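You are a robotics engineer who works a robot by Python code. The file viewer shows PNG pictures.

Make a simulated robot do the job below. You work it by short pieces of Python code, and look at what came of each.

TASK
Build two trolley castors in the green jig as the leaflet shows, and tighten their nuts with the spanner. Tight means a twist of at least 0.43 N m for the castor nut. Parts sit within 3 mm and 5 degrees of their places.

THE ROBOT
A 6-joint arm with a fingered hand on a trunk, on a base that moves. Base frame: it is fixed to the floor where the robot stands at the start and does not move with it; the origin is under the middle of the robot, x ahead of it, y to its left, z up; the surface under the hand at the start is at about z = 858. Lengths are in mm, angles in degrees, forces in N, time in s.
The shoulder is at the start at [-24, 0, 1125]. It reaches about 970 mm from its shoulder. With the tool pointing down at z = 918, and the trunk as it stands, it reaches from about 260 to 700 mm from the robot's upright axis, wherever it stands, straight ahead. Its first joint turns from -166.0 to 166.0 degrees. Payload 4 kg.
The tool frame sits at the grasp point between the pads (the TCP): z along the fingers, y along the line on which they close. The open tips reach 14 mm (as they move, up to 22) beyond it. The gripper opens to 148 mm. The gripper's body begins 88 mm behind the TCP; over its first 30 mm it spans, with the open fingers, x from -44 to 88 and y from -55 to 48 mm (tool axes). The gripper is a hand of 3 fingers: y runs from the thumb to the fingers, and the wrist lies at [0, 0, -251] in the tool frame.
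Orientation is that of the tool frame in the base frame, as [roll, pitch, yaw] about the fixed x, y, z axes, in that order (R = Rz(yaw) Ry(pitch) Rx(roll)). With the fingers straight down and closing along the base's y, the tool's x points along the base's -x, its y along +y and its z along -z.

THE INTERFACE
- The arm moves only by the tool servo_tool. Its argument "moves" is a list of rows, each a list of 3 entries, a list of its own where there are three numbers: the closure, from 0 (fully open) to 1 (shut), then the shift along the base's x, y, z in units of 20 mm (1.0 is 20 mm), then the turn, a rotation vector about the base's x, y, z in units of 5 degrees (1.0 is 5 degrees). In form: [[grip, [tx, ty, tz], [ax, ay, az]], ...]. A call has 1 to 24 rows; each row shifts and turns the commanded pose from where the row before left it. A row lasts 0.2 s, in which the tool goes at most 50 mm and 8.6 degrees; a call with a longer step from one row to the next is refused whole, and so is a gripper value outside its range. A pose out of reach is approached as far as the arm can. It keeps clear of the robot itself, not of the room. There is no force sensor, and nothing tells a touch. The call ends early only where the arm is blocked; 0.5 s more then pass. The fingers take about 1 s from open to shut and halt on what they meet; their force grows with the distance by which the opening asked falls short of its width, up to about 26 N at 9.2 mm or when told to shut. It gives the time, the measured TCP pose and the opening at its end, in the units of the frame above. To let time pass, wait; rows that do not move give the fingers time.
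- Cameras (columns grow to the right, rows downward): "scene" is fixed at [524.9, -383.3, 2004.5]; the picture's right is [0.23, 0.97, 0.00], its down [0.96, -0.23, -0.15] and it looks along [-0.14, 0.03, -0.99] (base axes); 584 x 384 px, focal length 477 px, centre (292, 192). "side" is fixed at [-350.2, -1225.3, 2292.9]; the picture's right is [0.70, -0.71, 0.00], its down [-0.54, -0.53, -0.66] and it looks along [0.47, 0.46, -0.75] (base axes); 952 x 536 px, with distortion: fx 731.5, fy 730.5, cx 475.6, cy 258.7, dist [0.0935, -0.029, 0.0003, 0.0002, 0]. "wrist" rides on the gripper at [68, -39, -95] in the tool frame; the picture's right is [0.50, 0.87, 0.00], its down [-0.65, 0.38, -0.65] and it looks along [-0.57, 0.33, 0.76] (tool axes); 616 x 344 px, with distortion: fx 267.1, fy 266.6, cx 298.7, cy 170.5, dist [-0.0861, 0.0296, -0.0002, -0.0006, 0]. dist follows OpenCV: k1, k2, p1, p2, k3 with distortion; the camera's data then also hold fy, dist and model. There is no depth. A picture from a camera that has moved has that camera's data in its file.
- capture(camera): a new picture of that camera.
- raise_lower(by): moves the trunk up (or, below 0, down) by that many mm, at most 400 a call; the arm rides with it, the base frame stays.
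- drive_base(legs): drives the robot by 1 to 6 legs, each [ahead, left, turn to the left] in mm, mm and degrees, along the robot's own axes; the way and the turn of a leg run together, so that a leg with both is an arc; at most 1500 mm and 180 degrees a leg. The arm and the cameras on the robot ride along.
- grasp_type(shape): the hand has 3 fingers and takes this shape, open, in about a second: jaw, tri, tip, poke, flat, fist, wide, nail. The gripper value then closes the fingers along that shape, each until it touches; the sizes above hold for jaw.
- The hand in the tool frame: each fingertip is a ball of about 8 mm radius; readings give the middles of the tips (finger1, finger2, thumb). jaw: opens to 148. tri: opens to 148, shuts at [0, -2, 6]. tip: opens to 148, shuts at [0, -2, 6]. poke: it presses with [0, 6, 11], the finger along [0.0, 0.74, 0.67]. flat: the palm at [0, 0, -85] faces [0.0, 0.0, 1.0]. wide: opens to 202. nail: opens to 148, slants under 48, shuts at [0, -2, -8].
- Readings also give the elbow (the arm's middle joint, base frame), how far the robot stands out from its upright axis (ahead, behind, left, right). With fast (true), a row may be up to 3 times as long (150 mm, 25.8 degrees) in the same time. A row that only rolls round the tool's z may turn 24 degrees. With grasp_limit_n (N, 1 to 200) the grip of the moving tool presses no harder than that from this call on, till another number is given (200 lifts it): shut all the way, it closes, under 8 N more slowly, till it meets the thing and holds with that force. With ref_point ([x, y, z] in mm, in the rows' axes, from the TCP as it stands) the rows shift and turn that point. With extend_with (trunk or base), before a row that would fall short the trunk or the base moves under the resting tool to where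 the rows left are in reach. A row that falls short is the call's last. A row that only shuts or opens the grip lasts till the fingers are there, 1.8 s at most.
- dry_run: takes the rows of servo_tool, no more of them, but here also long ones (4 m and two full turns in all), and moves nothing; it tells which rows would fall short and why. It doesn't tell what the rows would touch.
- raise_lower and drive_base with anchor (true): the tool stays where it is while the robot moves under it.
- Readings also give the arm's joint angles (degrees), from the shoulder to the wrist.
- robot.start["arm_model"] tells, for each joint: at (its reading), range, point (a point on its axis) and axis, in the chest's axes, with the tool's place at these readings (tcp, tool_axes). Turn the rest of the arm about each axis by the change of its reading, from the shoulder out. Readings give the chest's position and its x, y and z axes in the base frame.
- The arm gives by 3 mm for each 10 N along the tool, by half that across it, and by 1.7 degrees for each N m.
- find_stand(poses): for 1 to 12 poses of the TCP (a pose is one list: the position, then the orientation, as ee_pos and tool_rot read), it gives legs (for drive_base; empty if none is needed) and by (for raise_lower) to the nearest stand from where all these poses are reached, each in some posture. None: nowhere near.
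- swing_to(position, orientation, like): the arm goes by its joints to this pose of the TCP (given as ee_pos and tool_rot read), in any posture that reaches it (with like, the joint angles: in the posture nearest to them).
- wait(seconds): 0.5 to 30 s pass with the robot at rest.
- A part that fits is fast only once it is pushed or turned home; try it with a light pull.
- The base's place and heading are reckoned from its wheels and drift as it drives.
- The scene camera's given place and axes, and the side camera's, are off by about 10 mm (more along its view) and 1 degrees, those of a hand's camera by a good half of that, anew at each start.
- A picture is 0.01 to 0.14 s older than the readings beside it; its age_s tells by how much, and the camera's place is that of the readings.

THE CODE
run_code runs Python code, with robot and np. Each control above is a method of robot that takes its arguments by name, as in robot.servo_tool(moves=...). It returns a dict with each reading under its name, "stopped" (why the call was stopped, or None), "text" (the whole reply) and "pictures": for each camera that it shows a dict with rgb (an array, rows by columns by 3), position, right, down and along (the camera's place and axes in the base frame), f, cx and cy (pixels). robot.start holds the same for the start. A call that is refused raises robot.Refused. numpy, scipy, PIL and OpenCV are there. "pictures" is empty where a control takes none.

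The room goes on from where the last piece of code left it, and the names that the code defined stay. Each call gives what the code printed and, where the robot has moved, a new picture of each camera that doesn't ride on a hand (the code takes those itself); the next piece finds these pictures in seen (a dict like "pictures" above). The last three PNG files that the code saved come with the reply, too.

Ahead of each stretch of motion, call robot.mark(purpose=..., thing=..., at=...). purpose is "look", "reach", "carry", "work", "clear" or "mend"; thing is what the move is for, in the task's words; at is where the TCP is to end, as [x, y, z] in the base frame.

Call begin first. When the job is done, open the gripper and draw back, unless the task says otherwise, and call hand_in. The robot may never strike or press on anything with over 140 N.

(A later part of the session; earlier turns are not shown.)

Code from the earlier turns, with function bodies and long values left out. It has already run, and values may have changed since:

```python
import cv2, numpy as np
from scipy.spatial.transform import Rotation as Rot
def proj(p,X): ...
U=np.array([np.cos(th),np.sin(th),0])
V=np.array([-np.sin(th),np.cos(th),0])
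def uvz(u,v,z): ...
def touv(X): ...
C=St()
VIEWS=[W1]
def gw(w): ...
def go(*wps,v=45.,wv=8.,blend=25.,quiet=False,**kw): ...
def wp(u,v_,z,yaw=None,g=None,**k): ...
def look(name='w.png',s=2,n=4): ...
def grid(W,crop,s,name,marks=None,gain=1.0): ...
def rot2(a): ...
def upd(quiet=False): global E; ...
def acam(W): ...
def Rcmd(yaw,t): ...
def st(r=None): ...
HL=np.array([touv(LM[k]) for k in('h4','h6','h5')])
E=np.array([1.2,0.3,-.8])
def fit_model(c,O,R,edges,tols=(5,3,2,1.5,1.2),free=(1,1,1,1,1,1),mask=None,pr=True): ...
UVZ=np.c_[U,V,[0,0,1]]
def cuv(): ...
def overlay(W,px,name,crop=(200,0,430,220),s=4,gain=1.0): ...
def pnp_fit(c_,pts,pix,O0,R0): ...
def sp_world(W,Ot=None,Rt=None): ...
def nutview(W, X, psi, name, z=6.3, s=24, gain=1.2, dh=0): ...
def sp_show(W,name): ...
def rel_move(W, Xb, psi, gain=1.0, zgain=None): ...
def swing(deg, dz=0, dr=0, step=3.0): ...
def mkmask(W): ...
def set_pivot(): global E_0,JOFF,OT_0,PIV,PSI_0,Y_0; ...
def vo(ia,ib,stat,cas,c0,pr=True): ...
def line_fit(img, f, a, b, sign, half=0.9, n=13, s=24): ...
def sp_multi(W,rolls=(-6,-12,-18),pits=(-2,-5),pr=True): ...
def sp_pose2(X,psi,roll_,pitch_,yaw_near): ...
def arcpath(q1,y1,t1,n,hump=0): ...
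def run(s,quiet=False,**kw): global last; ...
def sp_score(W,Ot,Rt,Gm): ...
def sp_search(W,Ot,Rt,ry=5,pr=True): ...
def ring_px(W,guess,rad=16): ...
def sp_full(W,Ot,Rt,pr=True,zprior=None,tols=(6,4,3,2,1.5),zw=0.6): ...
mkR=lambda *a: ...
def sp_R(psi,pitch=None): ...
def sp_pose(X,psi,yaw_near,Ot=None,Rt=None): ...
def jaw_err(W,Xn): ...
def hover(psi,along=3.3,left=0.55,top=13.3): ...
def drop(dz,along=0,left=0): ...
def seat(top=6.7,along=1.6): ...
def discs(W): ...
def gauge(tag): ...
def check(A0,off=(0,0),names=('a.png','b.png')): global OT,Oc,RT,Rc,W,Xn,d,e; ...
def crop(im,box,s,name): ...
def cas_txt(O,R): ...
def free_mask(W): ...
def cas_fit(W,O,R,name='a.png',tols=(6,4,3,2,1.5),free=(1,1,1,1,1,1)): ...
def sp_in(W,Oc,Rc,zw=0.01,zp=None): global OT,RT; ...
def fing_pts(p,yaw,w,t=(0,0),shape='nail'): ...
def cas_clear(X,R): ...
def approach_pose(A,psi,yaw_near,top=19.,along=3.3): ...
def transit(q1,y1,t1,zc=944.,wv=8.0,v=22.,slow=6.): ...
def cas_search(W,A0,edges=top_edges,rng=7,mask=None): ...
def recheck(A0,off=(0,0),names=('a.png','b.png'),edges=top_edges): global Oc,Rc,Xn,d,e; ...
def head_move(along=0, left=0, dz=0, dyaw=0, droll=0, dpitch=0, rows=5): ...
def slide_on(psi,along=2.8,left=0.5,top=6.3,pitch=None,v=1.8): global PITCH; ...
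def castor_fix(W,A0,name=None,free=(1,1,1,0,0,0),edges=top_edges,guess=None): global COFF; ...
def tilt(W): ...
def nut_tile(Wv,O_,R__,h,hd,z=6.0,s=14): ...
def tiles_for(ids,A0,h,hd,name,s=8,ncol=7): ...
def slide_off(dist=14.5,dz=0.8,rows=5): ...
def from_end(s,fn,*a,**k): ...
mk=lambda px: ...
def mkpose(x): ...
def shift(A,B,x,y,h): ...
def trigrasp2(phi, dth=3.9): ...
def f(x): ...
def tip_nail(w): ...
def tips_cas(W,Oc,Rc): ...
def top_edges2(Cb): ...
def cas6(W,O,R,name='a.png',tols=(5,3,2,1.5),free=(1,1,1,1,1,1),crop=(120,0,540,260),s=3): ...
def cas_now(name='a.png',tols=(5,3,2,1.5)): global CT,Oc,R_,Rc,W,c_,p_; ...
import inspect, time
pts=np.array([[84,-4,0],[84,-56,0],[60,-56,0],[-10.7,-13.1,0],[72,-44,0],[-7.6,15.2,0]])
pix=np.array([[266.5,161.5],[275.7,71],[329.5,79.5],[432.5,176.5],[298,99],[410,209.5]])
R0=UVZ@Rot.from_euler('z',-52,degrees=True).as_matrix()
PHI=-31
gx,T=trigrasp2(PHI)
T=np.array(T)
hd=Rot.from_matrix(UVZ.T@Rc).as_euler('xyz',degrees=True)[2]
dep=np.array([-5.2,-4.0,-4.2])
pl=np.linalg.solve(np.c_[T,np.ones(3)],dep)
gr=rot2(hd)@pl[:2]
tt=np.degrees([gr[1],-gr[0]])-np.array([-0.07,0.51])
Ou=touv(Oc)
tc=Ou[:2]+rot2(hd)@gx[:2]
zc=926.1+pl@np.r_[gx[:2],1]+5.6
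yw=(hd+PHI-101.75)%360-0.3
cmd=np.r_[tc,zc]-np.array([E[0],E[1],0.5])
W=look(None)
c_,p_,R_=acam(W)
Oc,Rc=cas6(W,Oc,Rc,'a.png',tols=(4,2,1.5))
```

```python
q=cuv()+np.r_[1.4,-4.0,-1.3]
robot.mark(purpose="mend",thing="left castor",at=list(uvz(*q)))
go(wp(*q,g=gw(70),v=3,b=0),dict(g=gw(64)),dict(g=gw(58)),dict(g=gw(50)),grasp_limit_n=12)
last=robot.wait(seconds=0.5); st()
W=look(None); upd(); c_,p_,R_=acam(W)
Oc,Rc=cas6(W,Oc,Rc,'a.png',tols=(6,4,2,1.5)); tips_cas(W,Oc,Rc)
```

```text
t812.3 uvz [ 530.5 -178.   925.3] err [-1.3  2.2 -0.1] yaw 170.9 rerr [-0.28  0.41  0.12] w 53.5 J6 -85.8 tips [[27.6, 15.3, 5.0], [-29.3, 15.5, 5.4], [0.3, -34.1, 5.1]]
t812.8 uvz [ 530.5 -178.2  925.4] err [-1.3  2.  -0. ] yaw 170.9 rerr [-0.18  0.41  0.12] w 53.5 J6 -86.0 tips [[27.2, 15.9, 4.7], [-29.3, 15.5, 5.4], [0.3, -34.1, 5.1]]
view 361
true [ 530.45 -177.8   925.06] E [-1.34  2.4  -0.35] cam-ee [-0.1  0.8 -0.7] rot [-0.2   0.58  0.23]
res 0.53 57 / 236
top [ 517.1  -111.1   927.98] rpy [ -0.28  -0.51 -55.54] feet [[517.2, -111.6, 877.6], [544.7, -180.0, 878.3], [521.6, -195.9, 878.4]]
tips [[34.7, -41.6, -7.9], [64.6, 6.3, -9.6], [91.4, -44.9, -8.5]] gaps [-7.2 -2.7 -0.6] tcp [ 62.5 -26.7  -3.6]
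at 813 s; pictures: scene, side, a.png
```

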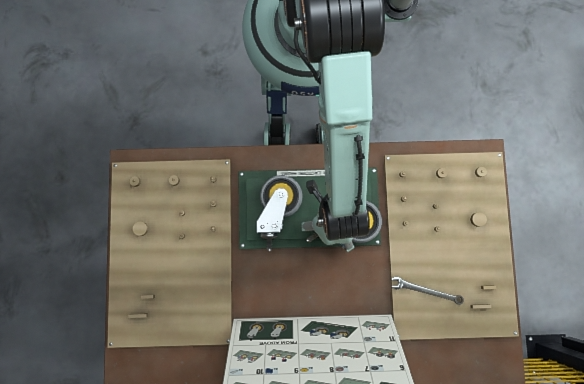

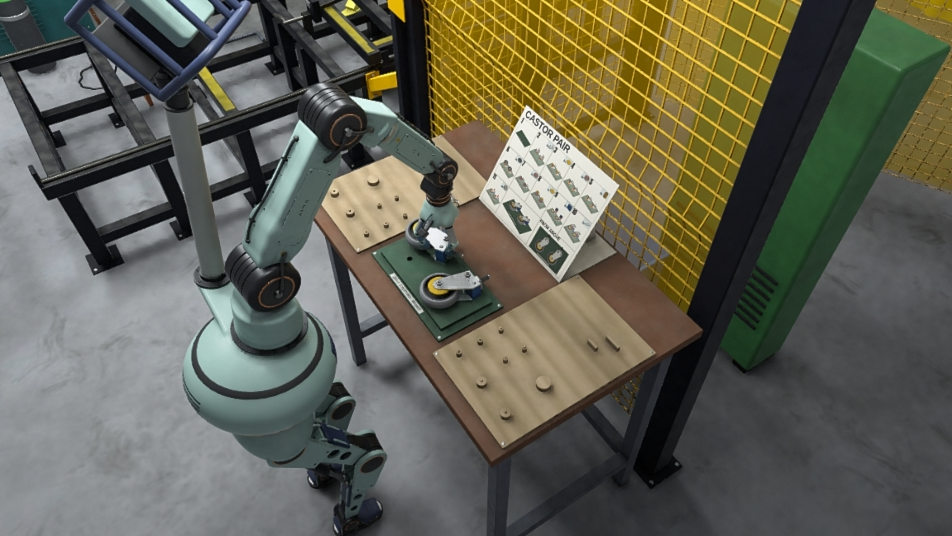

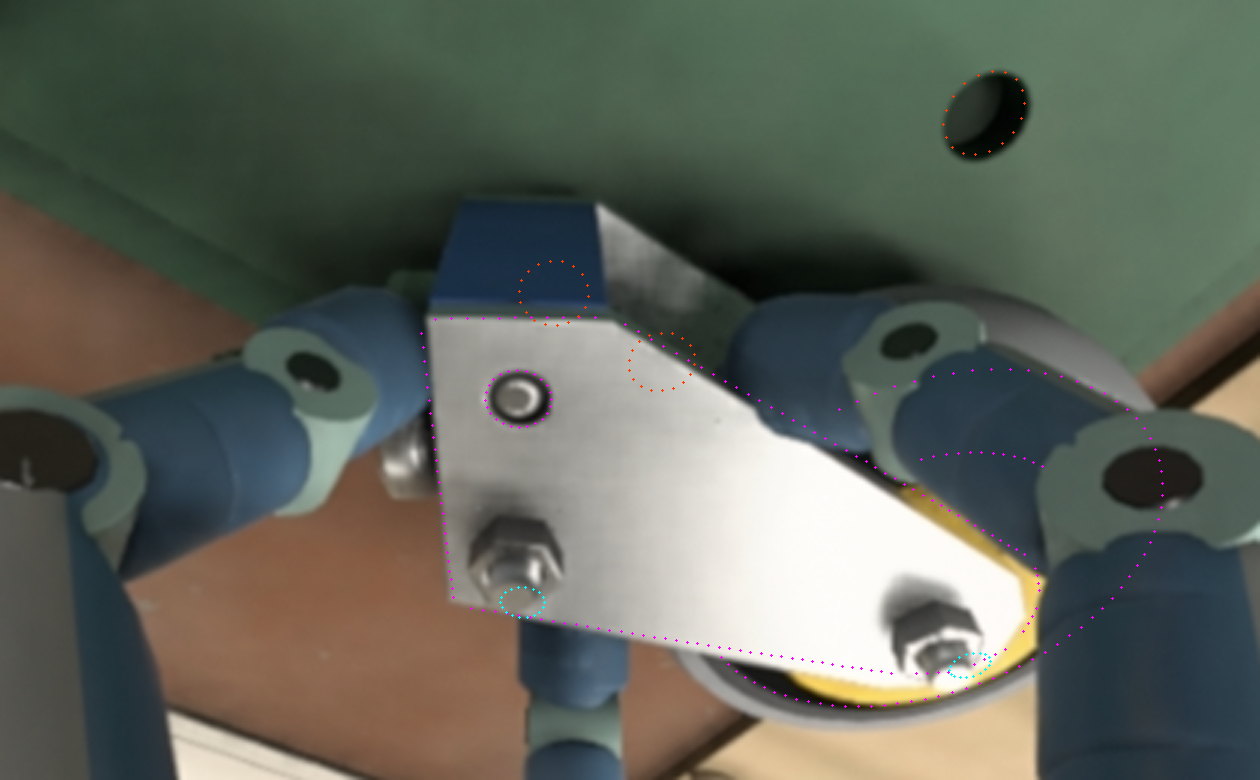

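```python
pix=np.array([[270.7,200],[262.7,105.3],[323.7,107],[460,194],[292.3,132.3]])
Oc,Rc=pnp_fit(c_,pts[:5],pix,Oc,Rc); cas_txt(Oc,Rc)
Oc,Rc=cas6(W,Oc,Rc,'a.png',tols=(3,2,1.5)); tips_cas(W,Oc,Rc)
CT=(R_.T@(Oc-p_),R_.T@Rc)
```

```text
pnp 0.71
top [ 521.15 -109.57  928.81] rpy [  2.33   2.19 -56.75] feet [[521.8, -106.8, 878.5], [547.9, -175.8, 875.1], [524.5, -191.1, 874.0]]
res 0.13 144 / 236
top [ 521.06 -109.98  927.68] rpy [  1.41   0.72 -57.23] feet [[521.8, -108.8, 877.3], [547.3, -178.0, 876.0], [523.7, -193.1, 875.3]]
tips [[34.9, -44.7, -5.5], [63.4, 4.0, -8.0], [91.6, -46.3, -4.9]] gaps [-4.6 -5.2 -0.4] tcp [ 62.1 -28.9  -1.1]
at 813 s; pictures: a.png
```

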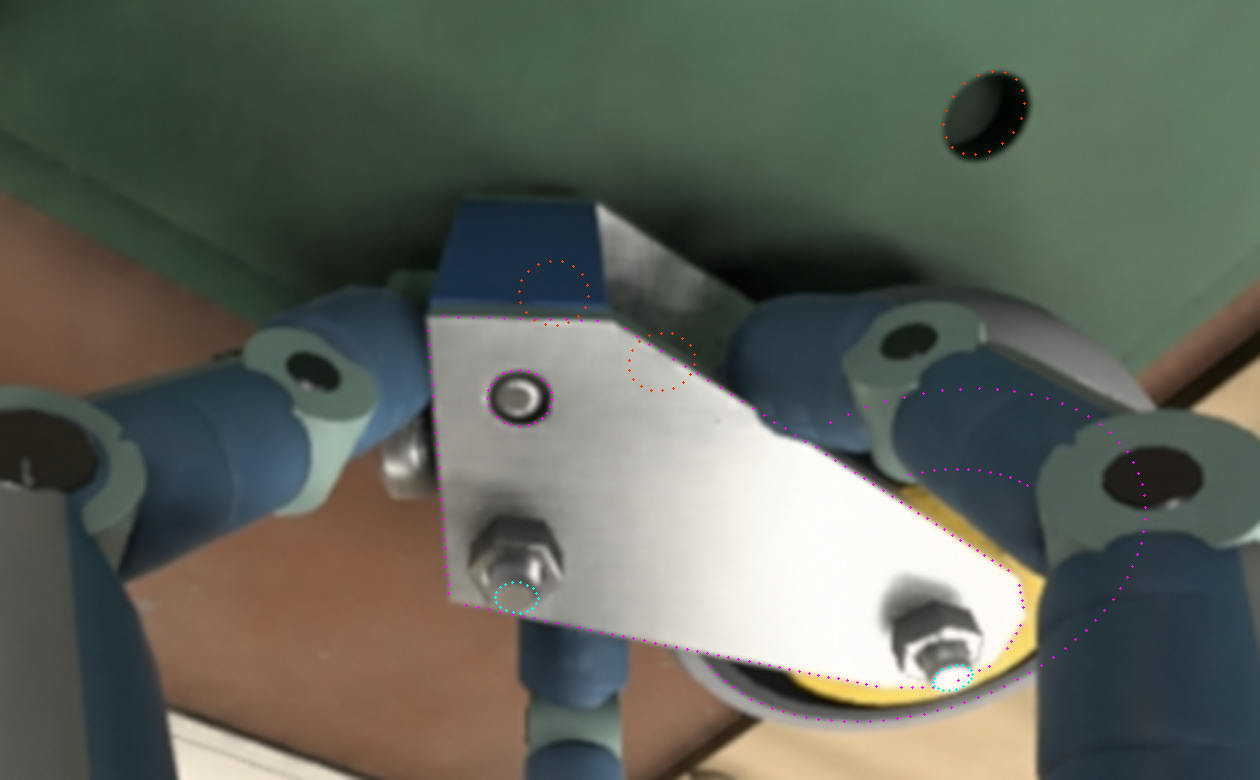

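```python
hd=-57.2; tcpc=np.array([62.1,-28.9])
tgt=HL[0][:2]+rot2(0.2)@tcpc
q=np.r_[tgt-E[:2],cuv()[2]+2.5]; yw=C.yaw+(0.2-hd)
print(q,yw)
robot.mark(purpose="mend",thing="left castor",at=list(uvz(*q)))
q0=cuv()
go(wp(q0[0],q0[1],q[2],v=1.3,b=0),wp(*q,yw,v=3),wv=4)
W=look(None); upd(); c_,p_,R_=acam(W)
Oc,Rc=cas6(W,p_+R_@CT[0],R_@CT[1],'a.png',tols=(6,4,2,1.5)); tips_cas(W,Oc,Rc)
```

```text
[ 520.36783761 -172.45243338  927.91795672] 228.28106538881346
t817.2 uvz [ 517.7 -170.5  929.6] err [-2.7  2.   1.7] yaw 228.3 rerr [-0.18  0.01 -0.08] w 52.4 J6 -141.7 tips [[30.5, 16.4, 6.5], [-33.7, 17.1, 7.1], [0.3, -32.8, 7.0]]
view 362
true [ 518.12 -170.38  928.99] E [-2.25  2.08  1.07] cam-ee [ 0.9  0.2 -1.2] rot [-0.18  0.11 -0.03]
res 0.59 44 / 234
top [ 457.8  -143.54  932.83] rpy [ 2.14 -4.71 -2.42] feet [[462.0, -141.8, 882.6], [533.1, -160.8, 887.9], [532.0, -188.8, 886.9]]
tips [[31.8, -44.2, -10.8], [60.6, 12.8, -17.0], [89.1, -40.5, -16.7]] gaps [-3.4  2.7 -2.9] tcp [ 60.9 -24.6  -7.9]
at 817 s; pictures: scene, side, a.png
```

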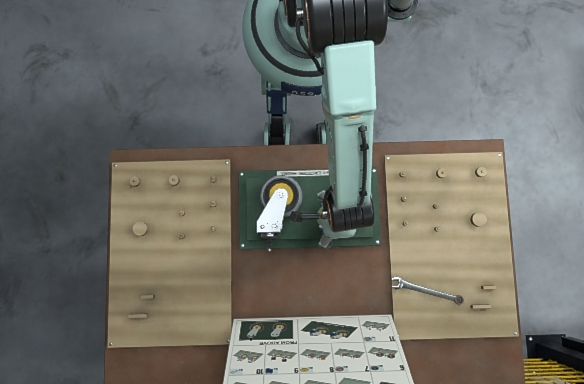

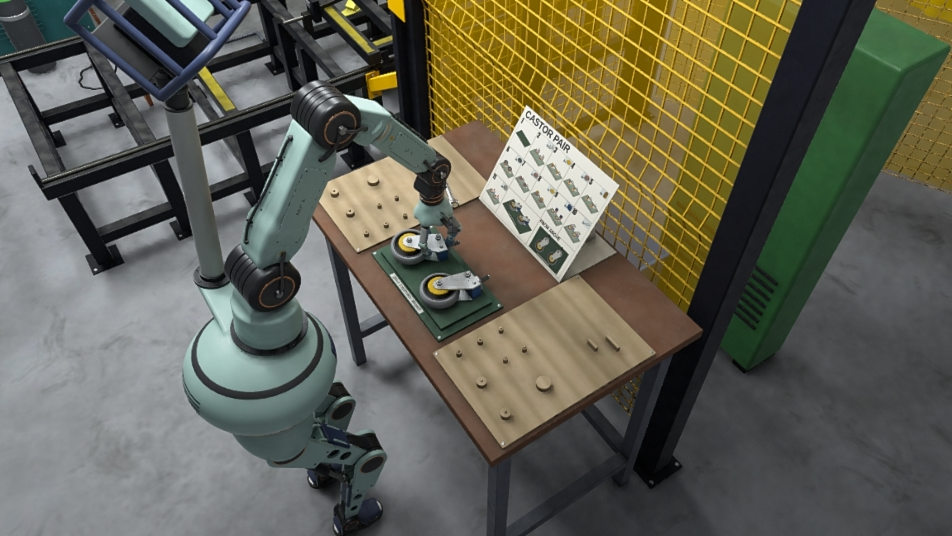

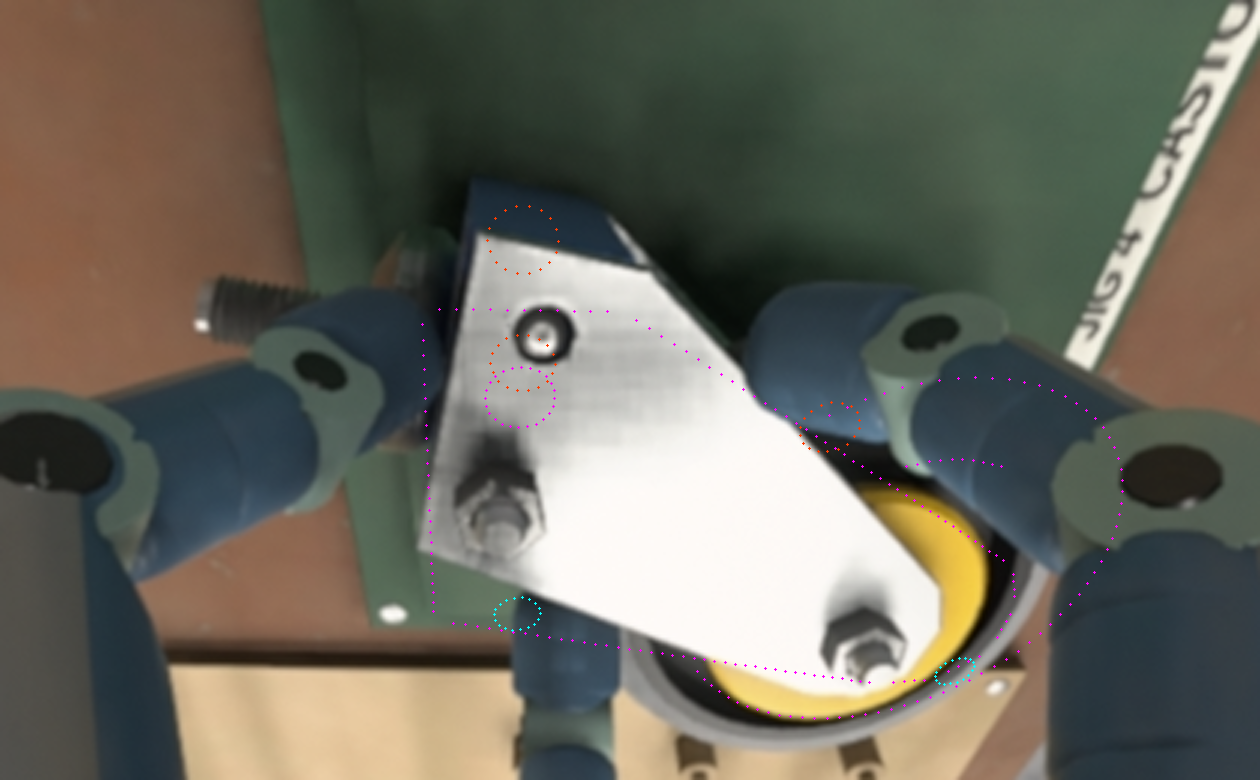

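```python
def opx(L,crop=(120,0),s=3): return (np.array(L,float)+.5)/s-.5+np.array(crop)
pix=opx([[418,548],[478,233],[650,268],[938,585],[544,335]])
Oc,Rc=pnp_fit(c_,pts[:5],pix,Oc,Rc); cas_txt(Oc,Rc)
Oc,Rc=cas6(W,Oc,Rc,'a.png',tols=(3,2,1.5)); tips_cas(W,Oc,Rc)
CT=(R_.T@(Oc-p_),R_.T@Rc)
```

```text
pnp 0.8
top [ 464.17 -132.21  924.65] rpy [  9.03  -2.43 -13.22] feet [[468.0, -125.0, 874.9], [534.5, -156.8, 875.5], [528.4, -183.8, 871.1]]
res 0.15 157 / 232
top [ 464.37 -132.04  925.52] rpy [  9.05  -2.02 -13.33] feet [[467.9, -124.7, 875.8], [534.4, -156.7, 875.8], [528.1, -183.7, 871.4]]
tips [[36.5, -49.5, 4.0], [54.2, 11.1, -7.9], [92.3, -35.3, -1.2]] gaps [-1.4 -0.5  0.3] tcp [ 61.2 -24.4   5.2]
at 817 s; pictures: a.png
```

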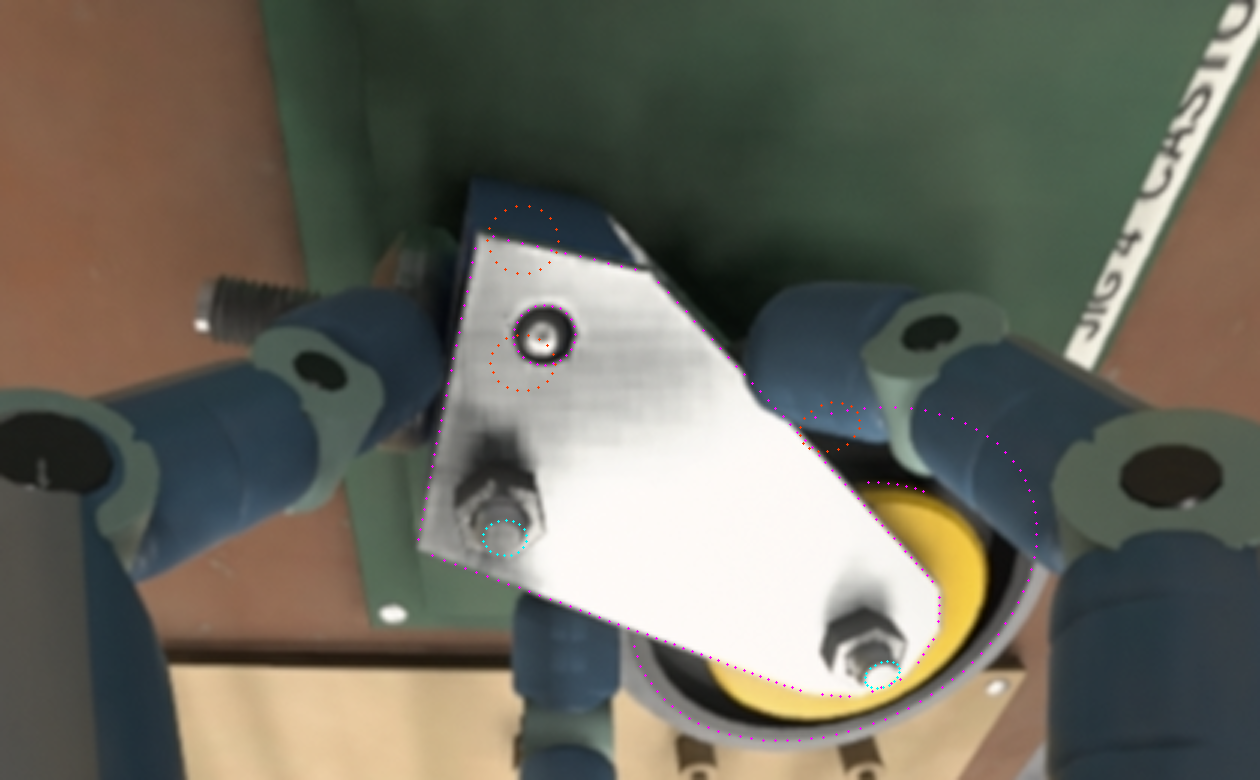

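```python
Rh=Rcmd(C.yaw,C.t).as_matrix()
f2t=np.array([-63.5,36.5,6.0])
F=Oc+Rc@np.array([17,25.5,-0.7])
q=touv(F-Rh@f2t)-np.array([E[0],E[1],0.6]); print(touv(F),q,cuv())
q0=cuv()
robot.mark(purpose="mend",thing="left castor",at=list(uvz(*q)))
go(dict(g=gw(66)),wp(*(q0+[-2,-1,1.5]),g=gw(92),v=4,b=0),wp(*q,g=gw(132),v=8))
W=look(None); upd(); c_,p_,R_=acam(W)
O2,R2=cas6(W,Oc,Rc,'a.png',tols=(6,4,2,1.5)); tips_cas(W,O2,R2)
```

```text
[ 486.61818816 -111.32232825  929.43564339] [ 488.80405606 -186.5677868   935.67011638] [ 520.36783761 -172.45243338  927.91795672]
t818.9 uvz [ 487.1 -186.9  934.9] err [-1.7 -0.4 -0.8] yaw 228.3 rerr [-0.18  0.01 -0.08] w 131.3 J6 -143.6 tips [[64.3, 36.6, 5.0], [-65.6, 37.9, 5.2], [0.3, -74.5, 6.3]]
view 363
true [ 487.27 -186.43  934.55] E [-1.53  0.14 -1.12] cam-ee [ 0.4  1.  -0.7] rot [-0.09  0.17 -0.12]
res 0.54 78 / 236
top [ 463.17 -136.37  925.6 ] rpy [  3.54  -3.59 -13.15] feet [[466.9, -134.1, 875.4], [533.3, -166.0, 878.9], [527.1, -193.2, 877.2]]
tips [[-18.6, -93.6, 12.0], [17.8, 30.5, -0.2], [106.0, -65.5, -0.1]] gaps [64.9  9.7 14. ] tcp [ 35.3 -42.8   9.4]
at 819 s; pictures: scene, side, a.png
```

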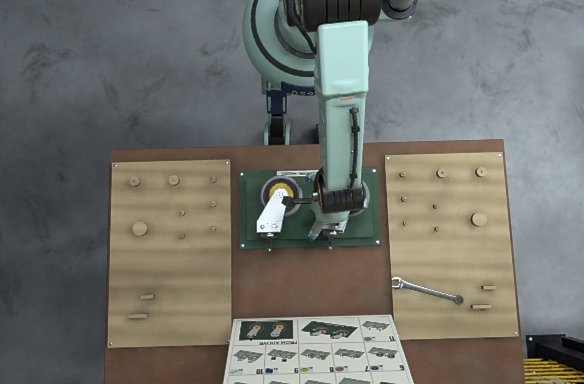

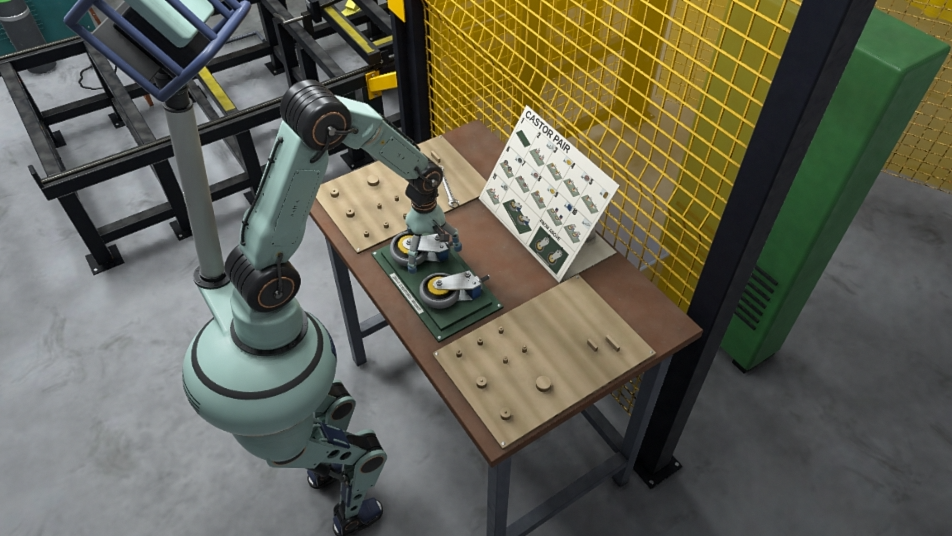

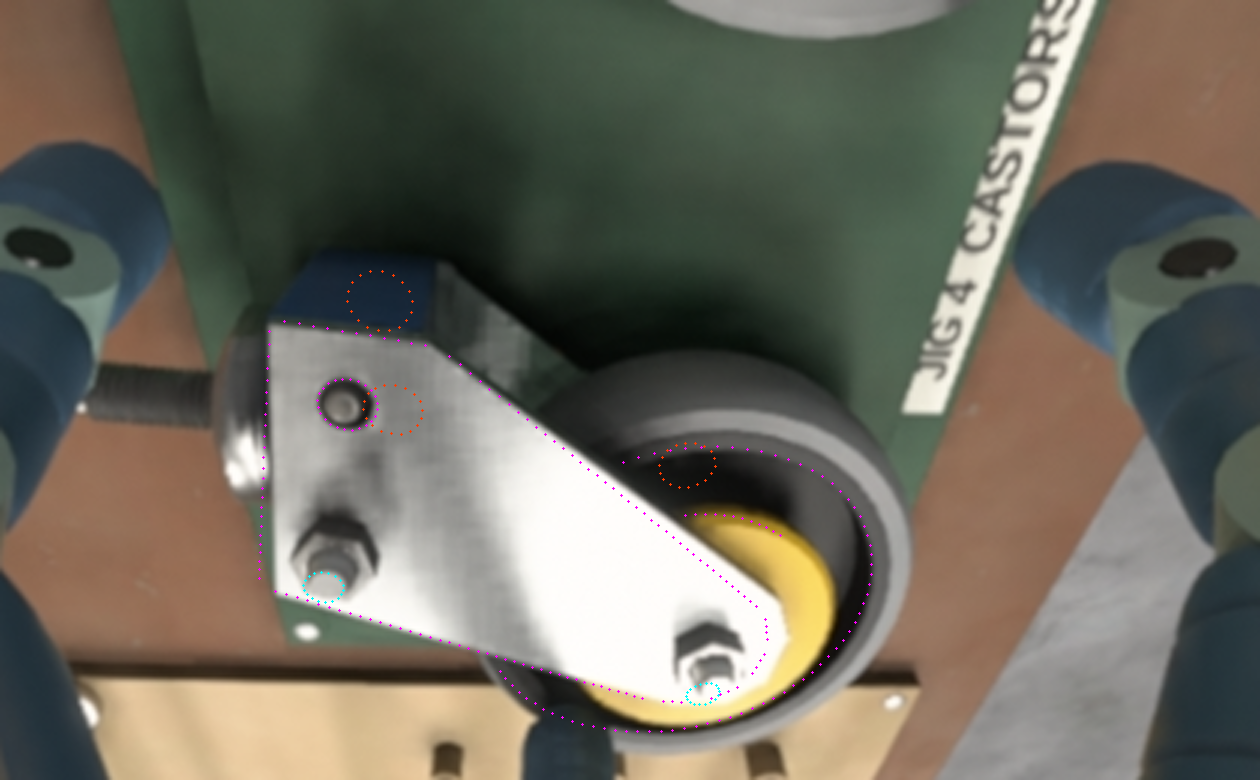

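```python
pix=opx([[277,593],[269,324],[432,342],[778,604],[345,404]])
Oc,Rc=pnp_fit(c_,pts[:5],pix,Oc,Rc); cas_txt(Oc,Rc)
Oc,Rc=cas6(W,Oc,Rc,'a.png',tols=(3,2,1.5)); tips_cas(W,Oc,Rc)
```

```text
pnp 0.78
top [ 460.06 -138.22  926.38] rpy [ 7.66 -1.49 -8.77] feet [[462.4, -131.8, 876.4], [531.1, -158.4, 876.2], [527.0, -185.9, 872.5]]
res 0.15 173 / 238
top [ 460.05 -138.72  926.4 ] rpy [ 8.52 -1.68 -8.28] feet [[462.6, -131.5, 876.6], [531.6, -157.6, 876.3], [527.7, -185.0, 872.2]]
tips [[-24.0, -87.7, 18.1], [23.0, 31.5, -3.4], [102.8, -70.7, 9.3]] gaps [62.7 11.9 10.8] tcp [ 34.  -41.8  13.5]
at 819 s; pictures: a.png
```

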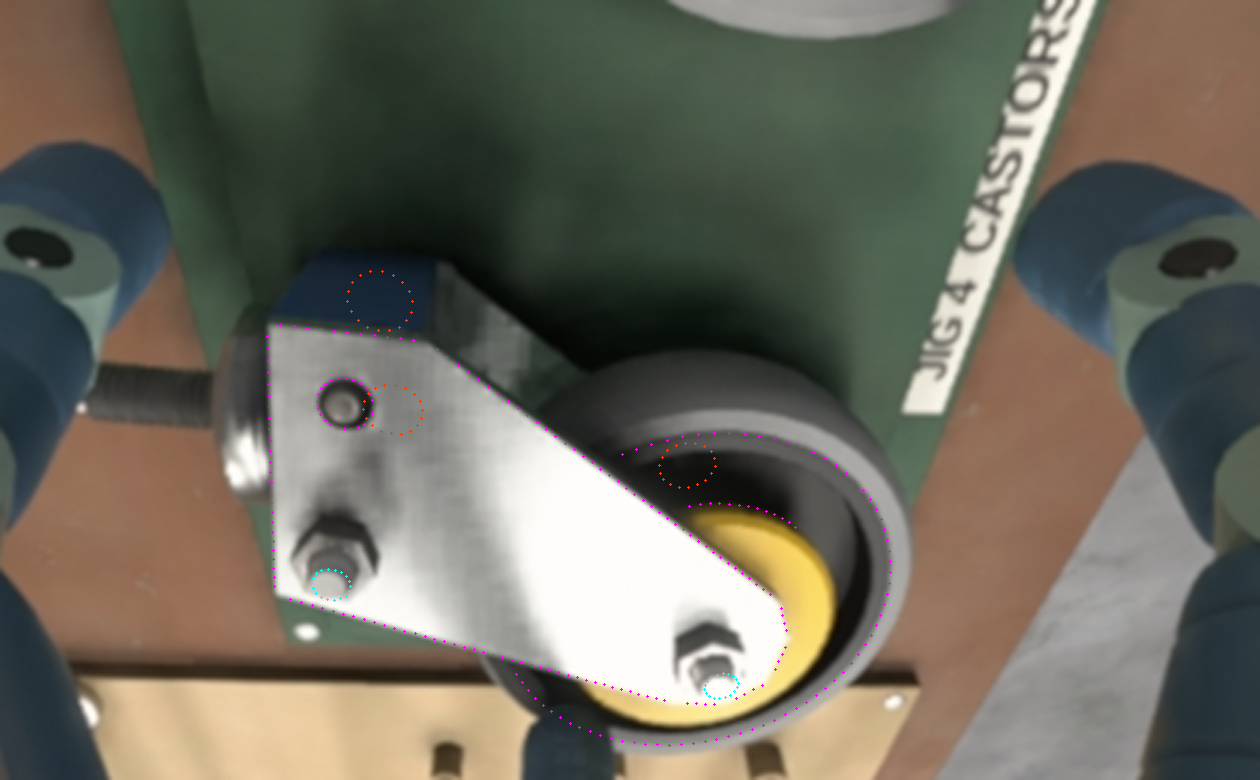

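```python
q0=cuv(); d=np.array([-0.33,-0.944,0])
robot.mark(purpose="mend",thing="left castor",at=list(uvz(*(q0+21.5*d))))
go(wp(*(q0+10*d+[0,0,-0.5]),v=5,b=0),wp(*(q0+21.5*d+[0,0,-1]),v=1.5))
W=look(None); upd(); c_,p_,R_=acam(W)
grid(W,(120,40,500,300),3,'g.png')
```

```text
t821.4 uvz [ 481.7 -205.1  933.7] err [-0.   1.8 -1. ] yaw 228.3 rerr [-0.18  0.01 -0.08] w 131.9 J6 -146.9 tips [[64.3, 36.6, 5.0], [-63.9, 36.5, 5.6], [0.3, -74.5, 6.3]]
view 364
true [ 481.12 -205.1   933.73] E [-0.59  1.77 -0.94] cam-ee [-1.1  0.   0.1] rot [-0.19  0.19 -0.13]
at 821 s; pictures: scene, side, g.png
```

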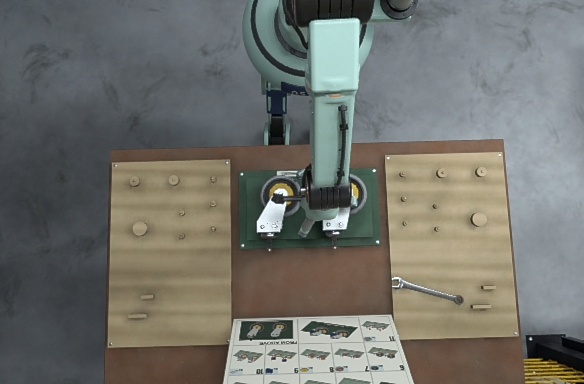

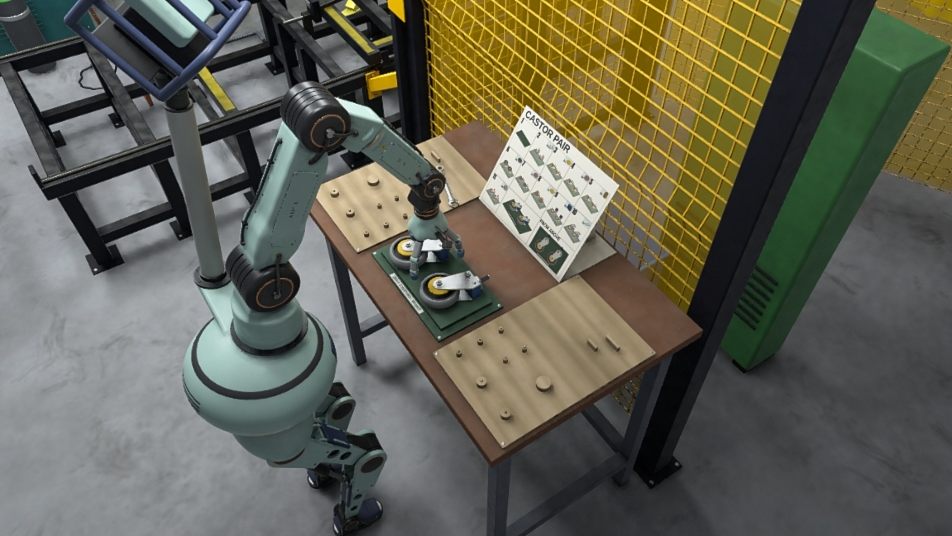

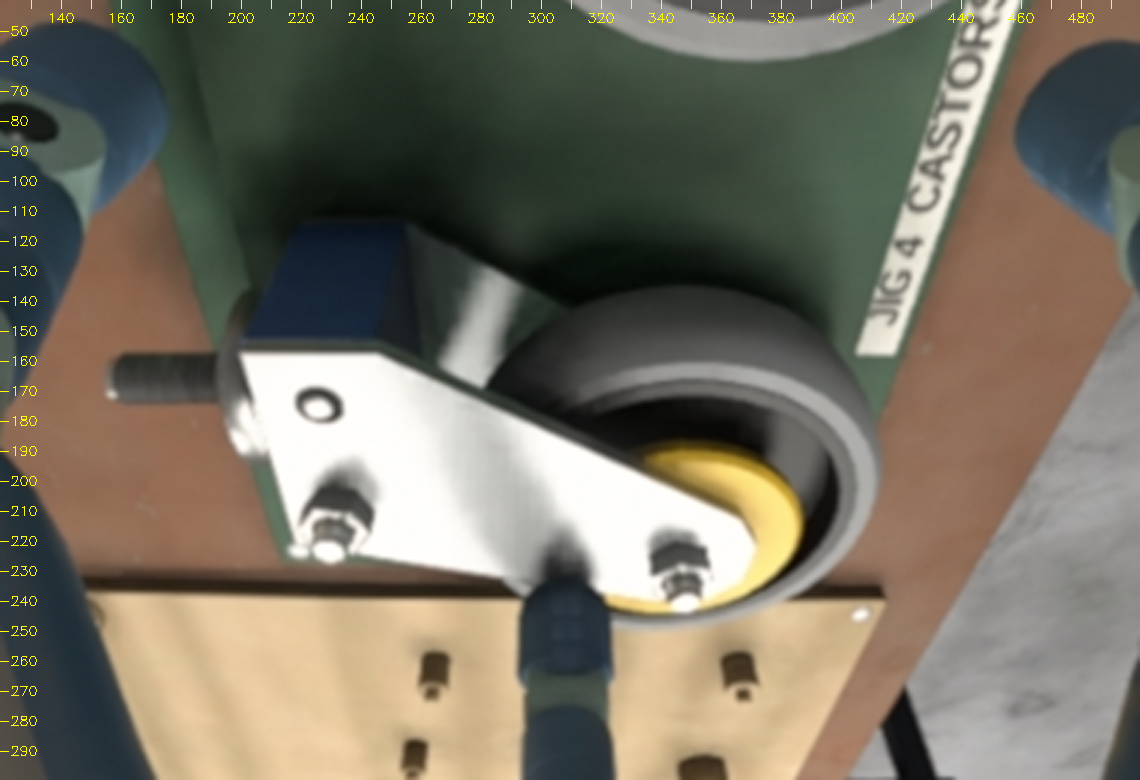

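```python
R0=UVZ@Rot.from_euler('z',0.2,degrees=True).as_matrix()
Oc,Rc=cas6(W,uvz(456.8,-141.4,920.2),R0,'a.png',tols=(5,3,2,1.5),crop=(140,80,440,290),s=4); tips_cas(W,Oc,Rc)
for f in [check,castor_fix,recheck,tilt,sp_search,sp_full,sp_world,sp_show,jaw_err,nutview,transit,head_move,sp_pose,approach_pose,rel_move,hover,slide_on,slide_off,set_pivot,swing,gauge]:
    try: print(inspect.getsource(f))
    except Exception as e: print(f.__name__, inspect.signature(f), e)
```

```text
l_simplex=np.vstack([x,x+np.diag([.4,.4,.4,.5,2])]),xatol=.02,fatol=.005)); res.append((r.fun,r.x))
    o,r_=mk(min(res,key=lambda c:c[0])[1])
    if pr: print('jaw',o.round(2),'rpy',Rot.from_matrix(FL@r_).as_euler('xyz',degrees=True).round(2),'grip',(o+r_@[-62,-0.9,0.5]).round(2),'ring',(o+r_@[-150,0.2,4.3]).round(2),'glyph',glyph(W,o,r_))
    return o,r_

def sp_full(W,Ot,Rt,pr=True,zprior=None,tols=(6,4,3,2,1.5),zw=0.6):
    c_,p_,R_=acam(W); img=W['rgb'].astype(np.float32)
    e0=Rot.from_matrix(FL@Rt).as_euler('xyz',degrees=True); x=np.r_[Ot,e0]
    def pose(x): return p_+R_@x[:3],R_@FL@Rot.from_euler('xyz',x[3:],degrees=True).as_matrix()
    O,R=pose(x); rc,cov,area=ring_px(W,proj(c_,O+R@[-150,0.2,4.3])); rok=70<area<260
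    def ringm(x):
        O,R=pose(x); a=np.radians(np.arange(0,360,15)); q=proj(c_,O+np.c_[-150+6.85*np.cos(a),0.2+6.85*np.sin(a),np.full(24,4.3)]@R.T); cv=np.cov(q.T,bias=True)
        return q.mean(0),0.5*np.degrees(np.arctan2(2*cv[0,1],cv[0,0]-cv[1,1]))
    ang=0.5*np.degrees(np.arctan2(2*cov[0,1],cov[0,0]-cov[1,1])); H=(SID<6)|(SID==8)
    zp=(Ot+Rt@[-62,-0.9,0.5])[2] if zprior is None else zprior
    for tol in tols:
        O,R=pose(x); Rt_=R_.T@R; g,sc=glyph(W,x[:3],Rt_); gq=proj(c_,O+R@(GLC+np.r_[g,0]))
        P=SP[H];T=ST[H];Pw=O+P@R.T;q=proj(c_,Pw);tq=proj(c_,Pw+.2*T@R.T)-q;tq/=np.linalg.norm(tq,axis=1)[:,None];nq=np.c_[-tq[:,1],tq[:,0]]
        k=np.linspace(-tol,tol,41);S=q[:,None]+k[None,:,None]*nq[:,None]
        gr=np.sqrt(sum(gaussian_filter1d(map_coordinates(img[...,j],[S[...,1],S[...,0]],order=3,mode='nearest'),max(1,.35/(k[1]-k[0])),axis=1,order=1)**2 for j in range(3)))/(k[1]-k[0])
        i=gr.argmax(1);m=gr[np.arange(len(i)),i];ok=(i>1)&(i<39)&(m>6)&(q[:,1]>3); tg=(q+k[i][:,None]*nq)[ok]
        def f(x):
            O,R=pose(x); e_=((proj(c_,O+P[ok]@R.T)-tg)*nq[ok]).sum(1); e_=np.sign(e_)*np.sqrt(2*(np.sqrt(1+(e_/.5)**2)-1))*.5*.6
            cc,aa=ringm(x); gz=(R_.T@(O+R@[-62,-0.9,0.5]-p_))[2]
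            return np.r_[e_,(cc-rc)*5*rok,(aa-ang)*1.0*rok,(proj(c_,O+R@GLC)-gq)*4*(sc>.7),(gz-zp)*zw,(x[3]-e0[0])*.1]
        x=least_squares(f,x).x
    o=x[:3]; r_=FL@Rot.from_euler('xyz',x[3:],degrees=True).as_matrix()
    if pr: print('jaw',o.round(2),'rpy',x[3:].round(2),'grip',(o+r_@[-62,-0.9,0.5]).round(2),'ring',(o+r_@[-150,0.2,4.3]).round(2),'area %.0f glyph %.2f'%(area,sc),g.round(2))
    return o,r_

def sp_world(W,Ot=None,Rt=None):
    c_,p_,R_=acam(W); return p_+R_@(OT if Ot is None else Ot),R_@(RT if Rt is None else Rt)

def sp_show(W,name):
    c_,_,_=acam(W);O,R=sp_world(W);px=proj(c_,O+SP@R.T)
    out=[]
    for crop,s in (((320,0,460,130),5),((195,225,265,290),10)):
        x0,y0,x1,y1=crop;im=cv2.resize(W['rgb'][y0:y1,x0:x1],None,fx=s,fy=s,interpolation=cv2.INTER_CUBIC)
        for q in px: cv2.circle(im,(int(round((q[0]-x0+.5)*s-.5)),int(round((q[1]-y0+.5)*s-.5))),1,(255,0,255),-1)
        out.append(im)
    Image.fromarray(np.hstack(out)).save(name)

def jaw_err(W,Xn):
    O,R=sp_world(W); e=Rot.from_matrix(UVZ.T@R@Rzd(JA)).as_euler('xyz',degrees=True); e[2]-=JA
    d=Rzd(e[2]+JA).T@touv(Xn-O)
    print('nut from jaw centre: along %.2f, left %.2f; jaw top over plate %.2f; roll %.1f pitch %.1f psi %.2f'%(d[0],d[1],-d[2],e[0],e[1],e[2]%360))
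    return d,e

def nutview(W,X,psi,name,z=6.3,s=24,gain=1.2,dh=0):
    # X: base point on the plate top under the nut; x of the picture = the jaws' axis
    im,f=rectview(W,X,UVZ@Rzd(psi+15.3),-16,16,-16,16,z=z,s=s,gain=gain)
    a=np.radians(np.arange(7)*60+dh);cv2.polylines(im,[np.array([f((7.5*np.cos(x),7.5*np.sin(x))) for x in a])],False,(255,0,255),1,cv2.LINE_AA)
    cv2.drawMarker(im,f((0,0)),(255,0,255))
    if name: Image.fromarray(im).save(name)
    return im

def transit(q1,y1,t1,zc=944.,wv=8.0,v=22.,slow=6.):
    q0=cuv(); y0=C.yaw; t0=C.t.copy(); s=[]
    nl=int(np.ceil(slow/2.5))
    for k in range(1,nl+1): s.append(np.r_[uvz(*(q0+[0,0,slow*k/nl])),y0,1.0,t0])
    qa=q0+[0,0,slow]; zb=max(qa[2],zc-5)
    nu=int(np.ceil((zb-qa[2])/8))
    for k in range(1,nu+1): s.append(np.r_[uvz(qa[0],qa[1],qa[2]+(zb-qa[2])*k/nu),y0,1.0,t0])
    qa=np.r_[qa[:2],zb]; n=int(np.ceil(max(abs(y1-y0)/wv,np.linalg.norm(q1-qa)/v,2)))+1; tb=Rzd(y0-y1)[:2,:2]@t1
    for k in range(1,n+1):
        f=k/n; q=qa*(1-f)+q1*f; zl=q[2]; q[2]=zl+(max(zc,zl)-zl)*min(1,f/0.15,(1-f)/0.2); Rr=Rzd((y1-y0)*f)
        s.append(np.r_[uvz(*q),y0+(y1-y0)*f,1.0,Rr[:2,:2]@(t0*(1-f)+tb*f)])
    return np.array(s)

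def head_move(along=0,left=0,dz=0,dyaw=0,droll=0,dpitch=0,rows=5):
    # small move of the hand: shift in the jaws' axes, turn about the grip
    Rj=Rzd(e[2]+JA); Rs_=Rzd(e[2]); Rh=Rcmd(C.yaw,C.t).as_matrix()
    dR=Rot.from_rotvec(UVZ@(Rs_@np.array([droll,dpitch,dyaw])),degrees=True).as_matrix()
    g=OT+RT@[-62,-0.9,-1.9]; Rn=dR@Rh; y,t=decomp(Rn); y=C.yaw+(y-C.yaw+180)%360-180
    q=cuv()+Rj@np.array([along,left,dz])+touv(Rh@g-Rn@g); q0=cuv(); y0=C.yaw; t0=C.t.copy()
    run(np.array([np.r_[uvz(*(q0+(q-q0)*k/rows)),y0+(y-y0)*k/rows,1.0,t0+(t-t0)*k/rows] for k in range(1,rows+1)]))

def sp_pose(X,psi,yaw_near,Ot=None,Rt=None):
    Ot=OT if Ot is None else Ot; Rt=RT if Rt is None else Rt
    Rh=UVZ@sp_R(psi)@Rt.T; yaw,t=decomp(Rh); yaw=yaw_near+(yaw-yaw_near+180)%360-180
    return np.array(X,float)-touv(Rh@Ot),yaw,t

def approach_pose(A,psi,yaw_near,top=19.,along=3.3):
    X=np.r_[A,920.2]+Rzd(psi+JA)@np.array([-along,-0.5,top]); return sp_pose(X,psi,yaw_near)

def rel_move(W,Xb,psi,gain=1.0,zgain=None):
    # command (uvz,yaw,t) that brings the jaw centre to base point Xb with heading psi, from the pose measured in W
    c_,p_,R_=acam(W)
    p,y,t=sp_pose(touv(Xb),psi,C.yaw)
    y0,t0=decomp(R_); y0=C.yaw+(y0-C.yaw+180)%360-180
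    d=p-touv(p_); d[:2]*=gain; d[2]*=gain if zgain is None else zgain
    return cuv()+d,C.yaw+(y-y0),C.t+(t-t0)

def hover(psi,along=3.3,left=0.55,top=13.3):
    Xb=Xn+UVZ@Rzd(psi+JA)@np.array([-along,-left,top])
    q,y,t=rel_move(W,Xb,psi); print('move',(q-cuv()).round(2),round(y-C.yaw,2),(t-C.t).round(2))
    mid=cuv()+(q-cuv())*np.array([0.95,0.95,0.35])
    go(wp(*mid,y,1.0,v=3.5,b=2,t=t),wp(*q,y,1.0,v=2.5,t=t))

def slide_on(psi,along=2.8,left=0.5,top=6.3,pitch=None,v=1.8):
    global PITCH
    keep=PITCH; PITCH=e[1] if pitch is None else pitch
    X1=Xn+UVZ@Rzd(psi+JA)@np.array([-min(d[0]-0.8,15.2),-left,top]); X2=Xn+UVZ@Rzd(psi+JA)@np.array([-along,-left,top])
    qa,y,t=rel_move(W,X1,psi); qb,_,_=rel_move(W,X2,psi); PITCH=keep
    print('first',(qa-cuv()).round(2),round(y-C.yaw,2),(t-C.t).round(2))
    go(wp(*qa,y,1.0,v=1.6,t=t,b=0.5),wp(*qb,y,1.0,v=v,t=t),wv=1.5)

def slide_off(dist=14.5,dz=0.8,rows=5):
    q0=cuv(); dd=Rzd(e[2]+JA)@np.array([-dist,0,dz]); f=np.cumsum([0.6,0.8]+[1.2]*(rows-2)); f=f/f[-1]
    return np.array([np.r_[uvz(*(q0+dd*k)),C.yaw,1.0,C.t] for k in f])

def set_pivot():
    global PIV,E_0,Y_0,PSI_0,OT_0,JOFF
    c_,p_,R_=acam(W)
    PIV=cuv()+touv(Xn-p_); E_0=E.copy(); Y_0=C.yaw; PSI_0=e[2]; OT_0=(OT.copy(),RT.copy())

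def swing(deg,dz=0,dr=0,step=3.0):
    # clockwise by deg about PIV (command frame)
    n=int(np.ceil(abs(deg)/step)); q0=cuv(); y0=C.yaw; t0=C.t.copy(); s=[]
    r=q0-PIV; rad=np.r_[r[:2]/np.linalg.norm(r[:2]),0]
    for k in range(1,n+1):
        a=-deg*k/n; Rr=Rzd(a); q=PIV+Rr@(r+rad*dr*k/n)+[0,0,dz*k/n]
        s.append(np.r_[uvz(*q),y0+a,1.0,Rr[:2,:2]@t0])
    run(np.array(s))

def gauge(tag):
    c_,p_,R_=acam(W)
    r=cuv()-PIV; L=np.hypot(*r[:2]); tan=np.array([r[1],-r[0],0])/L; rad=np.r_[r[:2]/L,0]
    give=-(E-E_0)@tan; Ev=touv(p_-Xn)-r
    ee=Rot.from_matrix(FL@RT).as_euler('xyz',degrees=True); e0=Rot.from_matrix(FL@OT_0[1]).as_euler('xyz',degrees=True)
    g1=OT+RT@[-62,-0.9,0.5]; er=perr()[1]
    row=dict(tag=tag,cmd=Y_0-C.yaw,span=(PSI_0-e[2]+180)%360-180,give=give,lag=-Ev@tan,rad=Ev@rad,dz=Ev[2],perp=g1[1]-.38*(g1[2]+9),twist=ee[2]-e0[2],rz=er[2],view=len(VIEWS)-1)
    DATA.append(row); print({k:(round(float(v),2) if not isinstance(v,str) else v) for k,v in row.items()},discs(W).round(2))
at 821 s; pictures: a.png
```

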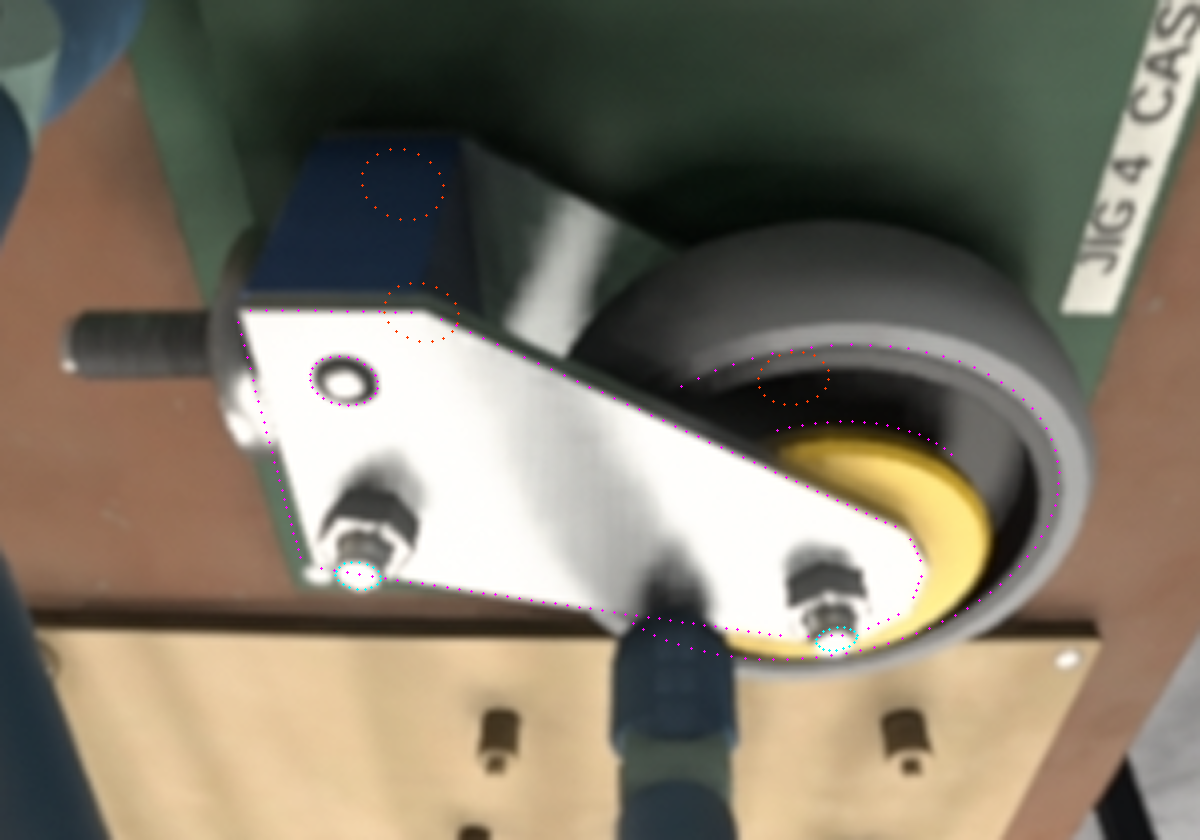

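```python
cas_txt(Oc,Rc); tips_cas(W,Oc,Rc)
```

```text
top [ 456.74 -140.33  919.48] rpy [-1.72 -2.13 -2.18] feet [[458.6, -141.9, 869.1], [529.8, -160.6, 872.3], [528.7, -188.6, 873.1]]
tips [[-35.3, -103.8, 8.6], [24.7, 9.5, 6.9], [92.7, -99.1, 1.5]] gaps [82.3 -9.1  0.7] tcp [ 27.3 -64.2  11.3]
at 821 s; pictures: none, as the robot has not moved
```

```python
Cc=np.array(c_['position'])
def cas_lines(O,R):
    P=top_edges2(R.T@(Cc-O))[0]
    ex=np.array([[x,-56,z] for x in np.arange(60,84.1,3) for z in (-4.5,-45.5,-50)]+[[x,-56,z] for x in (60,84) for z in np.arange(-50,0,3)])
    return proj(c_,O+np.vstack([P,ex])@R.T)
overlay(W,[cas_lines(Oc,Rc),cas_lines(uvz(456.8,-141.4,920.2),R0)],'a.png',(170,90,400,260),6,gain=1.5)
for fr in [(1,1,1,0,0,0),(1,1,1,0,0,1),(1,1,1,1,1,1)]:
    O2,R2,px=fit_model(c_,Oc,R0 if fr[3]==0 else Rc,top_edges2,(5,3,2,1.5),fr); cas_txt(O2,R2)
```

```text
res 0.25 166 / 241
top [ 456.01 -139.7   919.36] rpy [0.  0.  0.2] feet [[456.0, -139.7, 869.0], [528.1, -155.5, 869.0], [528.2, -183.5, 869.0]]
res 0.27 170 / 241
top [ 456.22 -139.31  919.4 ] rpy [ 0.    0.   -0.24] feet [[456.2, -139.3, 869.0], [528.1, -155.6, 869.0], [528.0, -183.6, 869.0]]
res 0.21 166 / 241
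top [ 456.31 -139.14  918.7 ] rpy [-0.16 -0.95 -0.71] feet [[457.1, -139.3, 868.3], [528.9, -156.2, 869.5], [528.6, -184.2, 869.6]]
at 821 s; pictures: a.png
```

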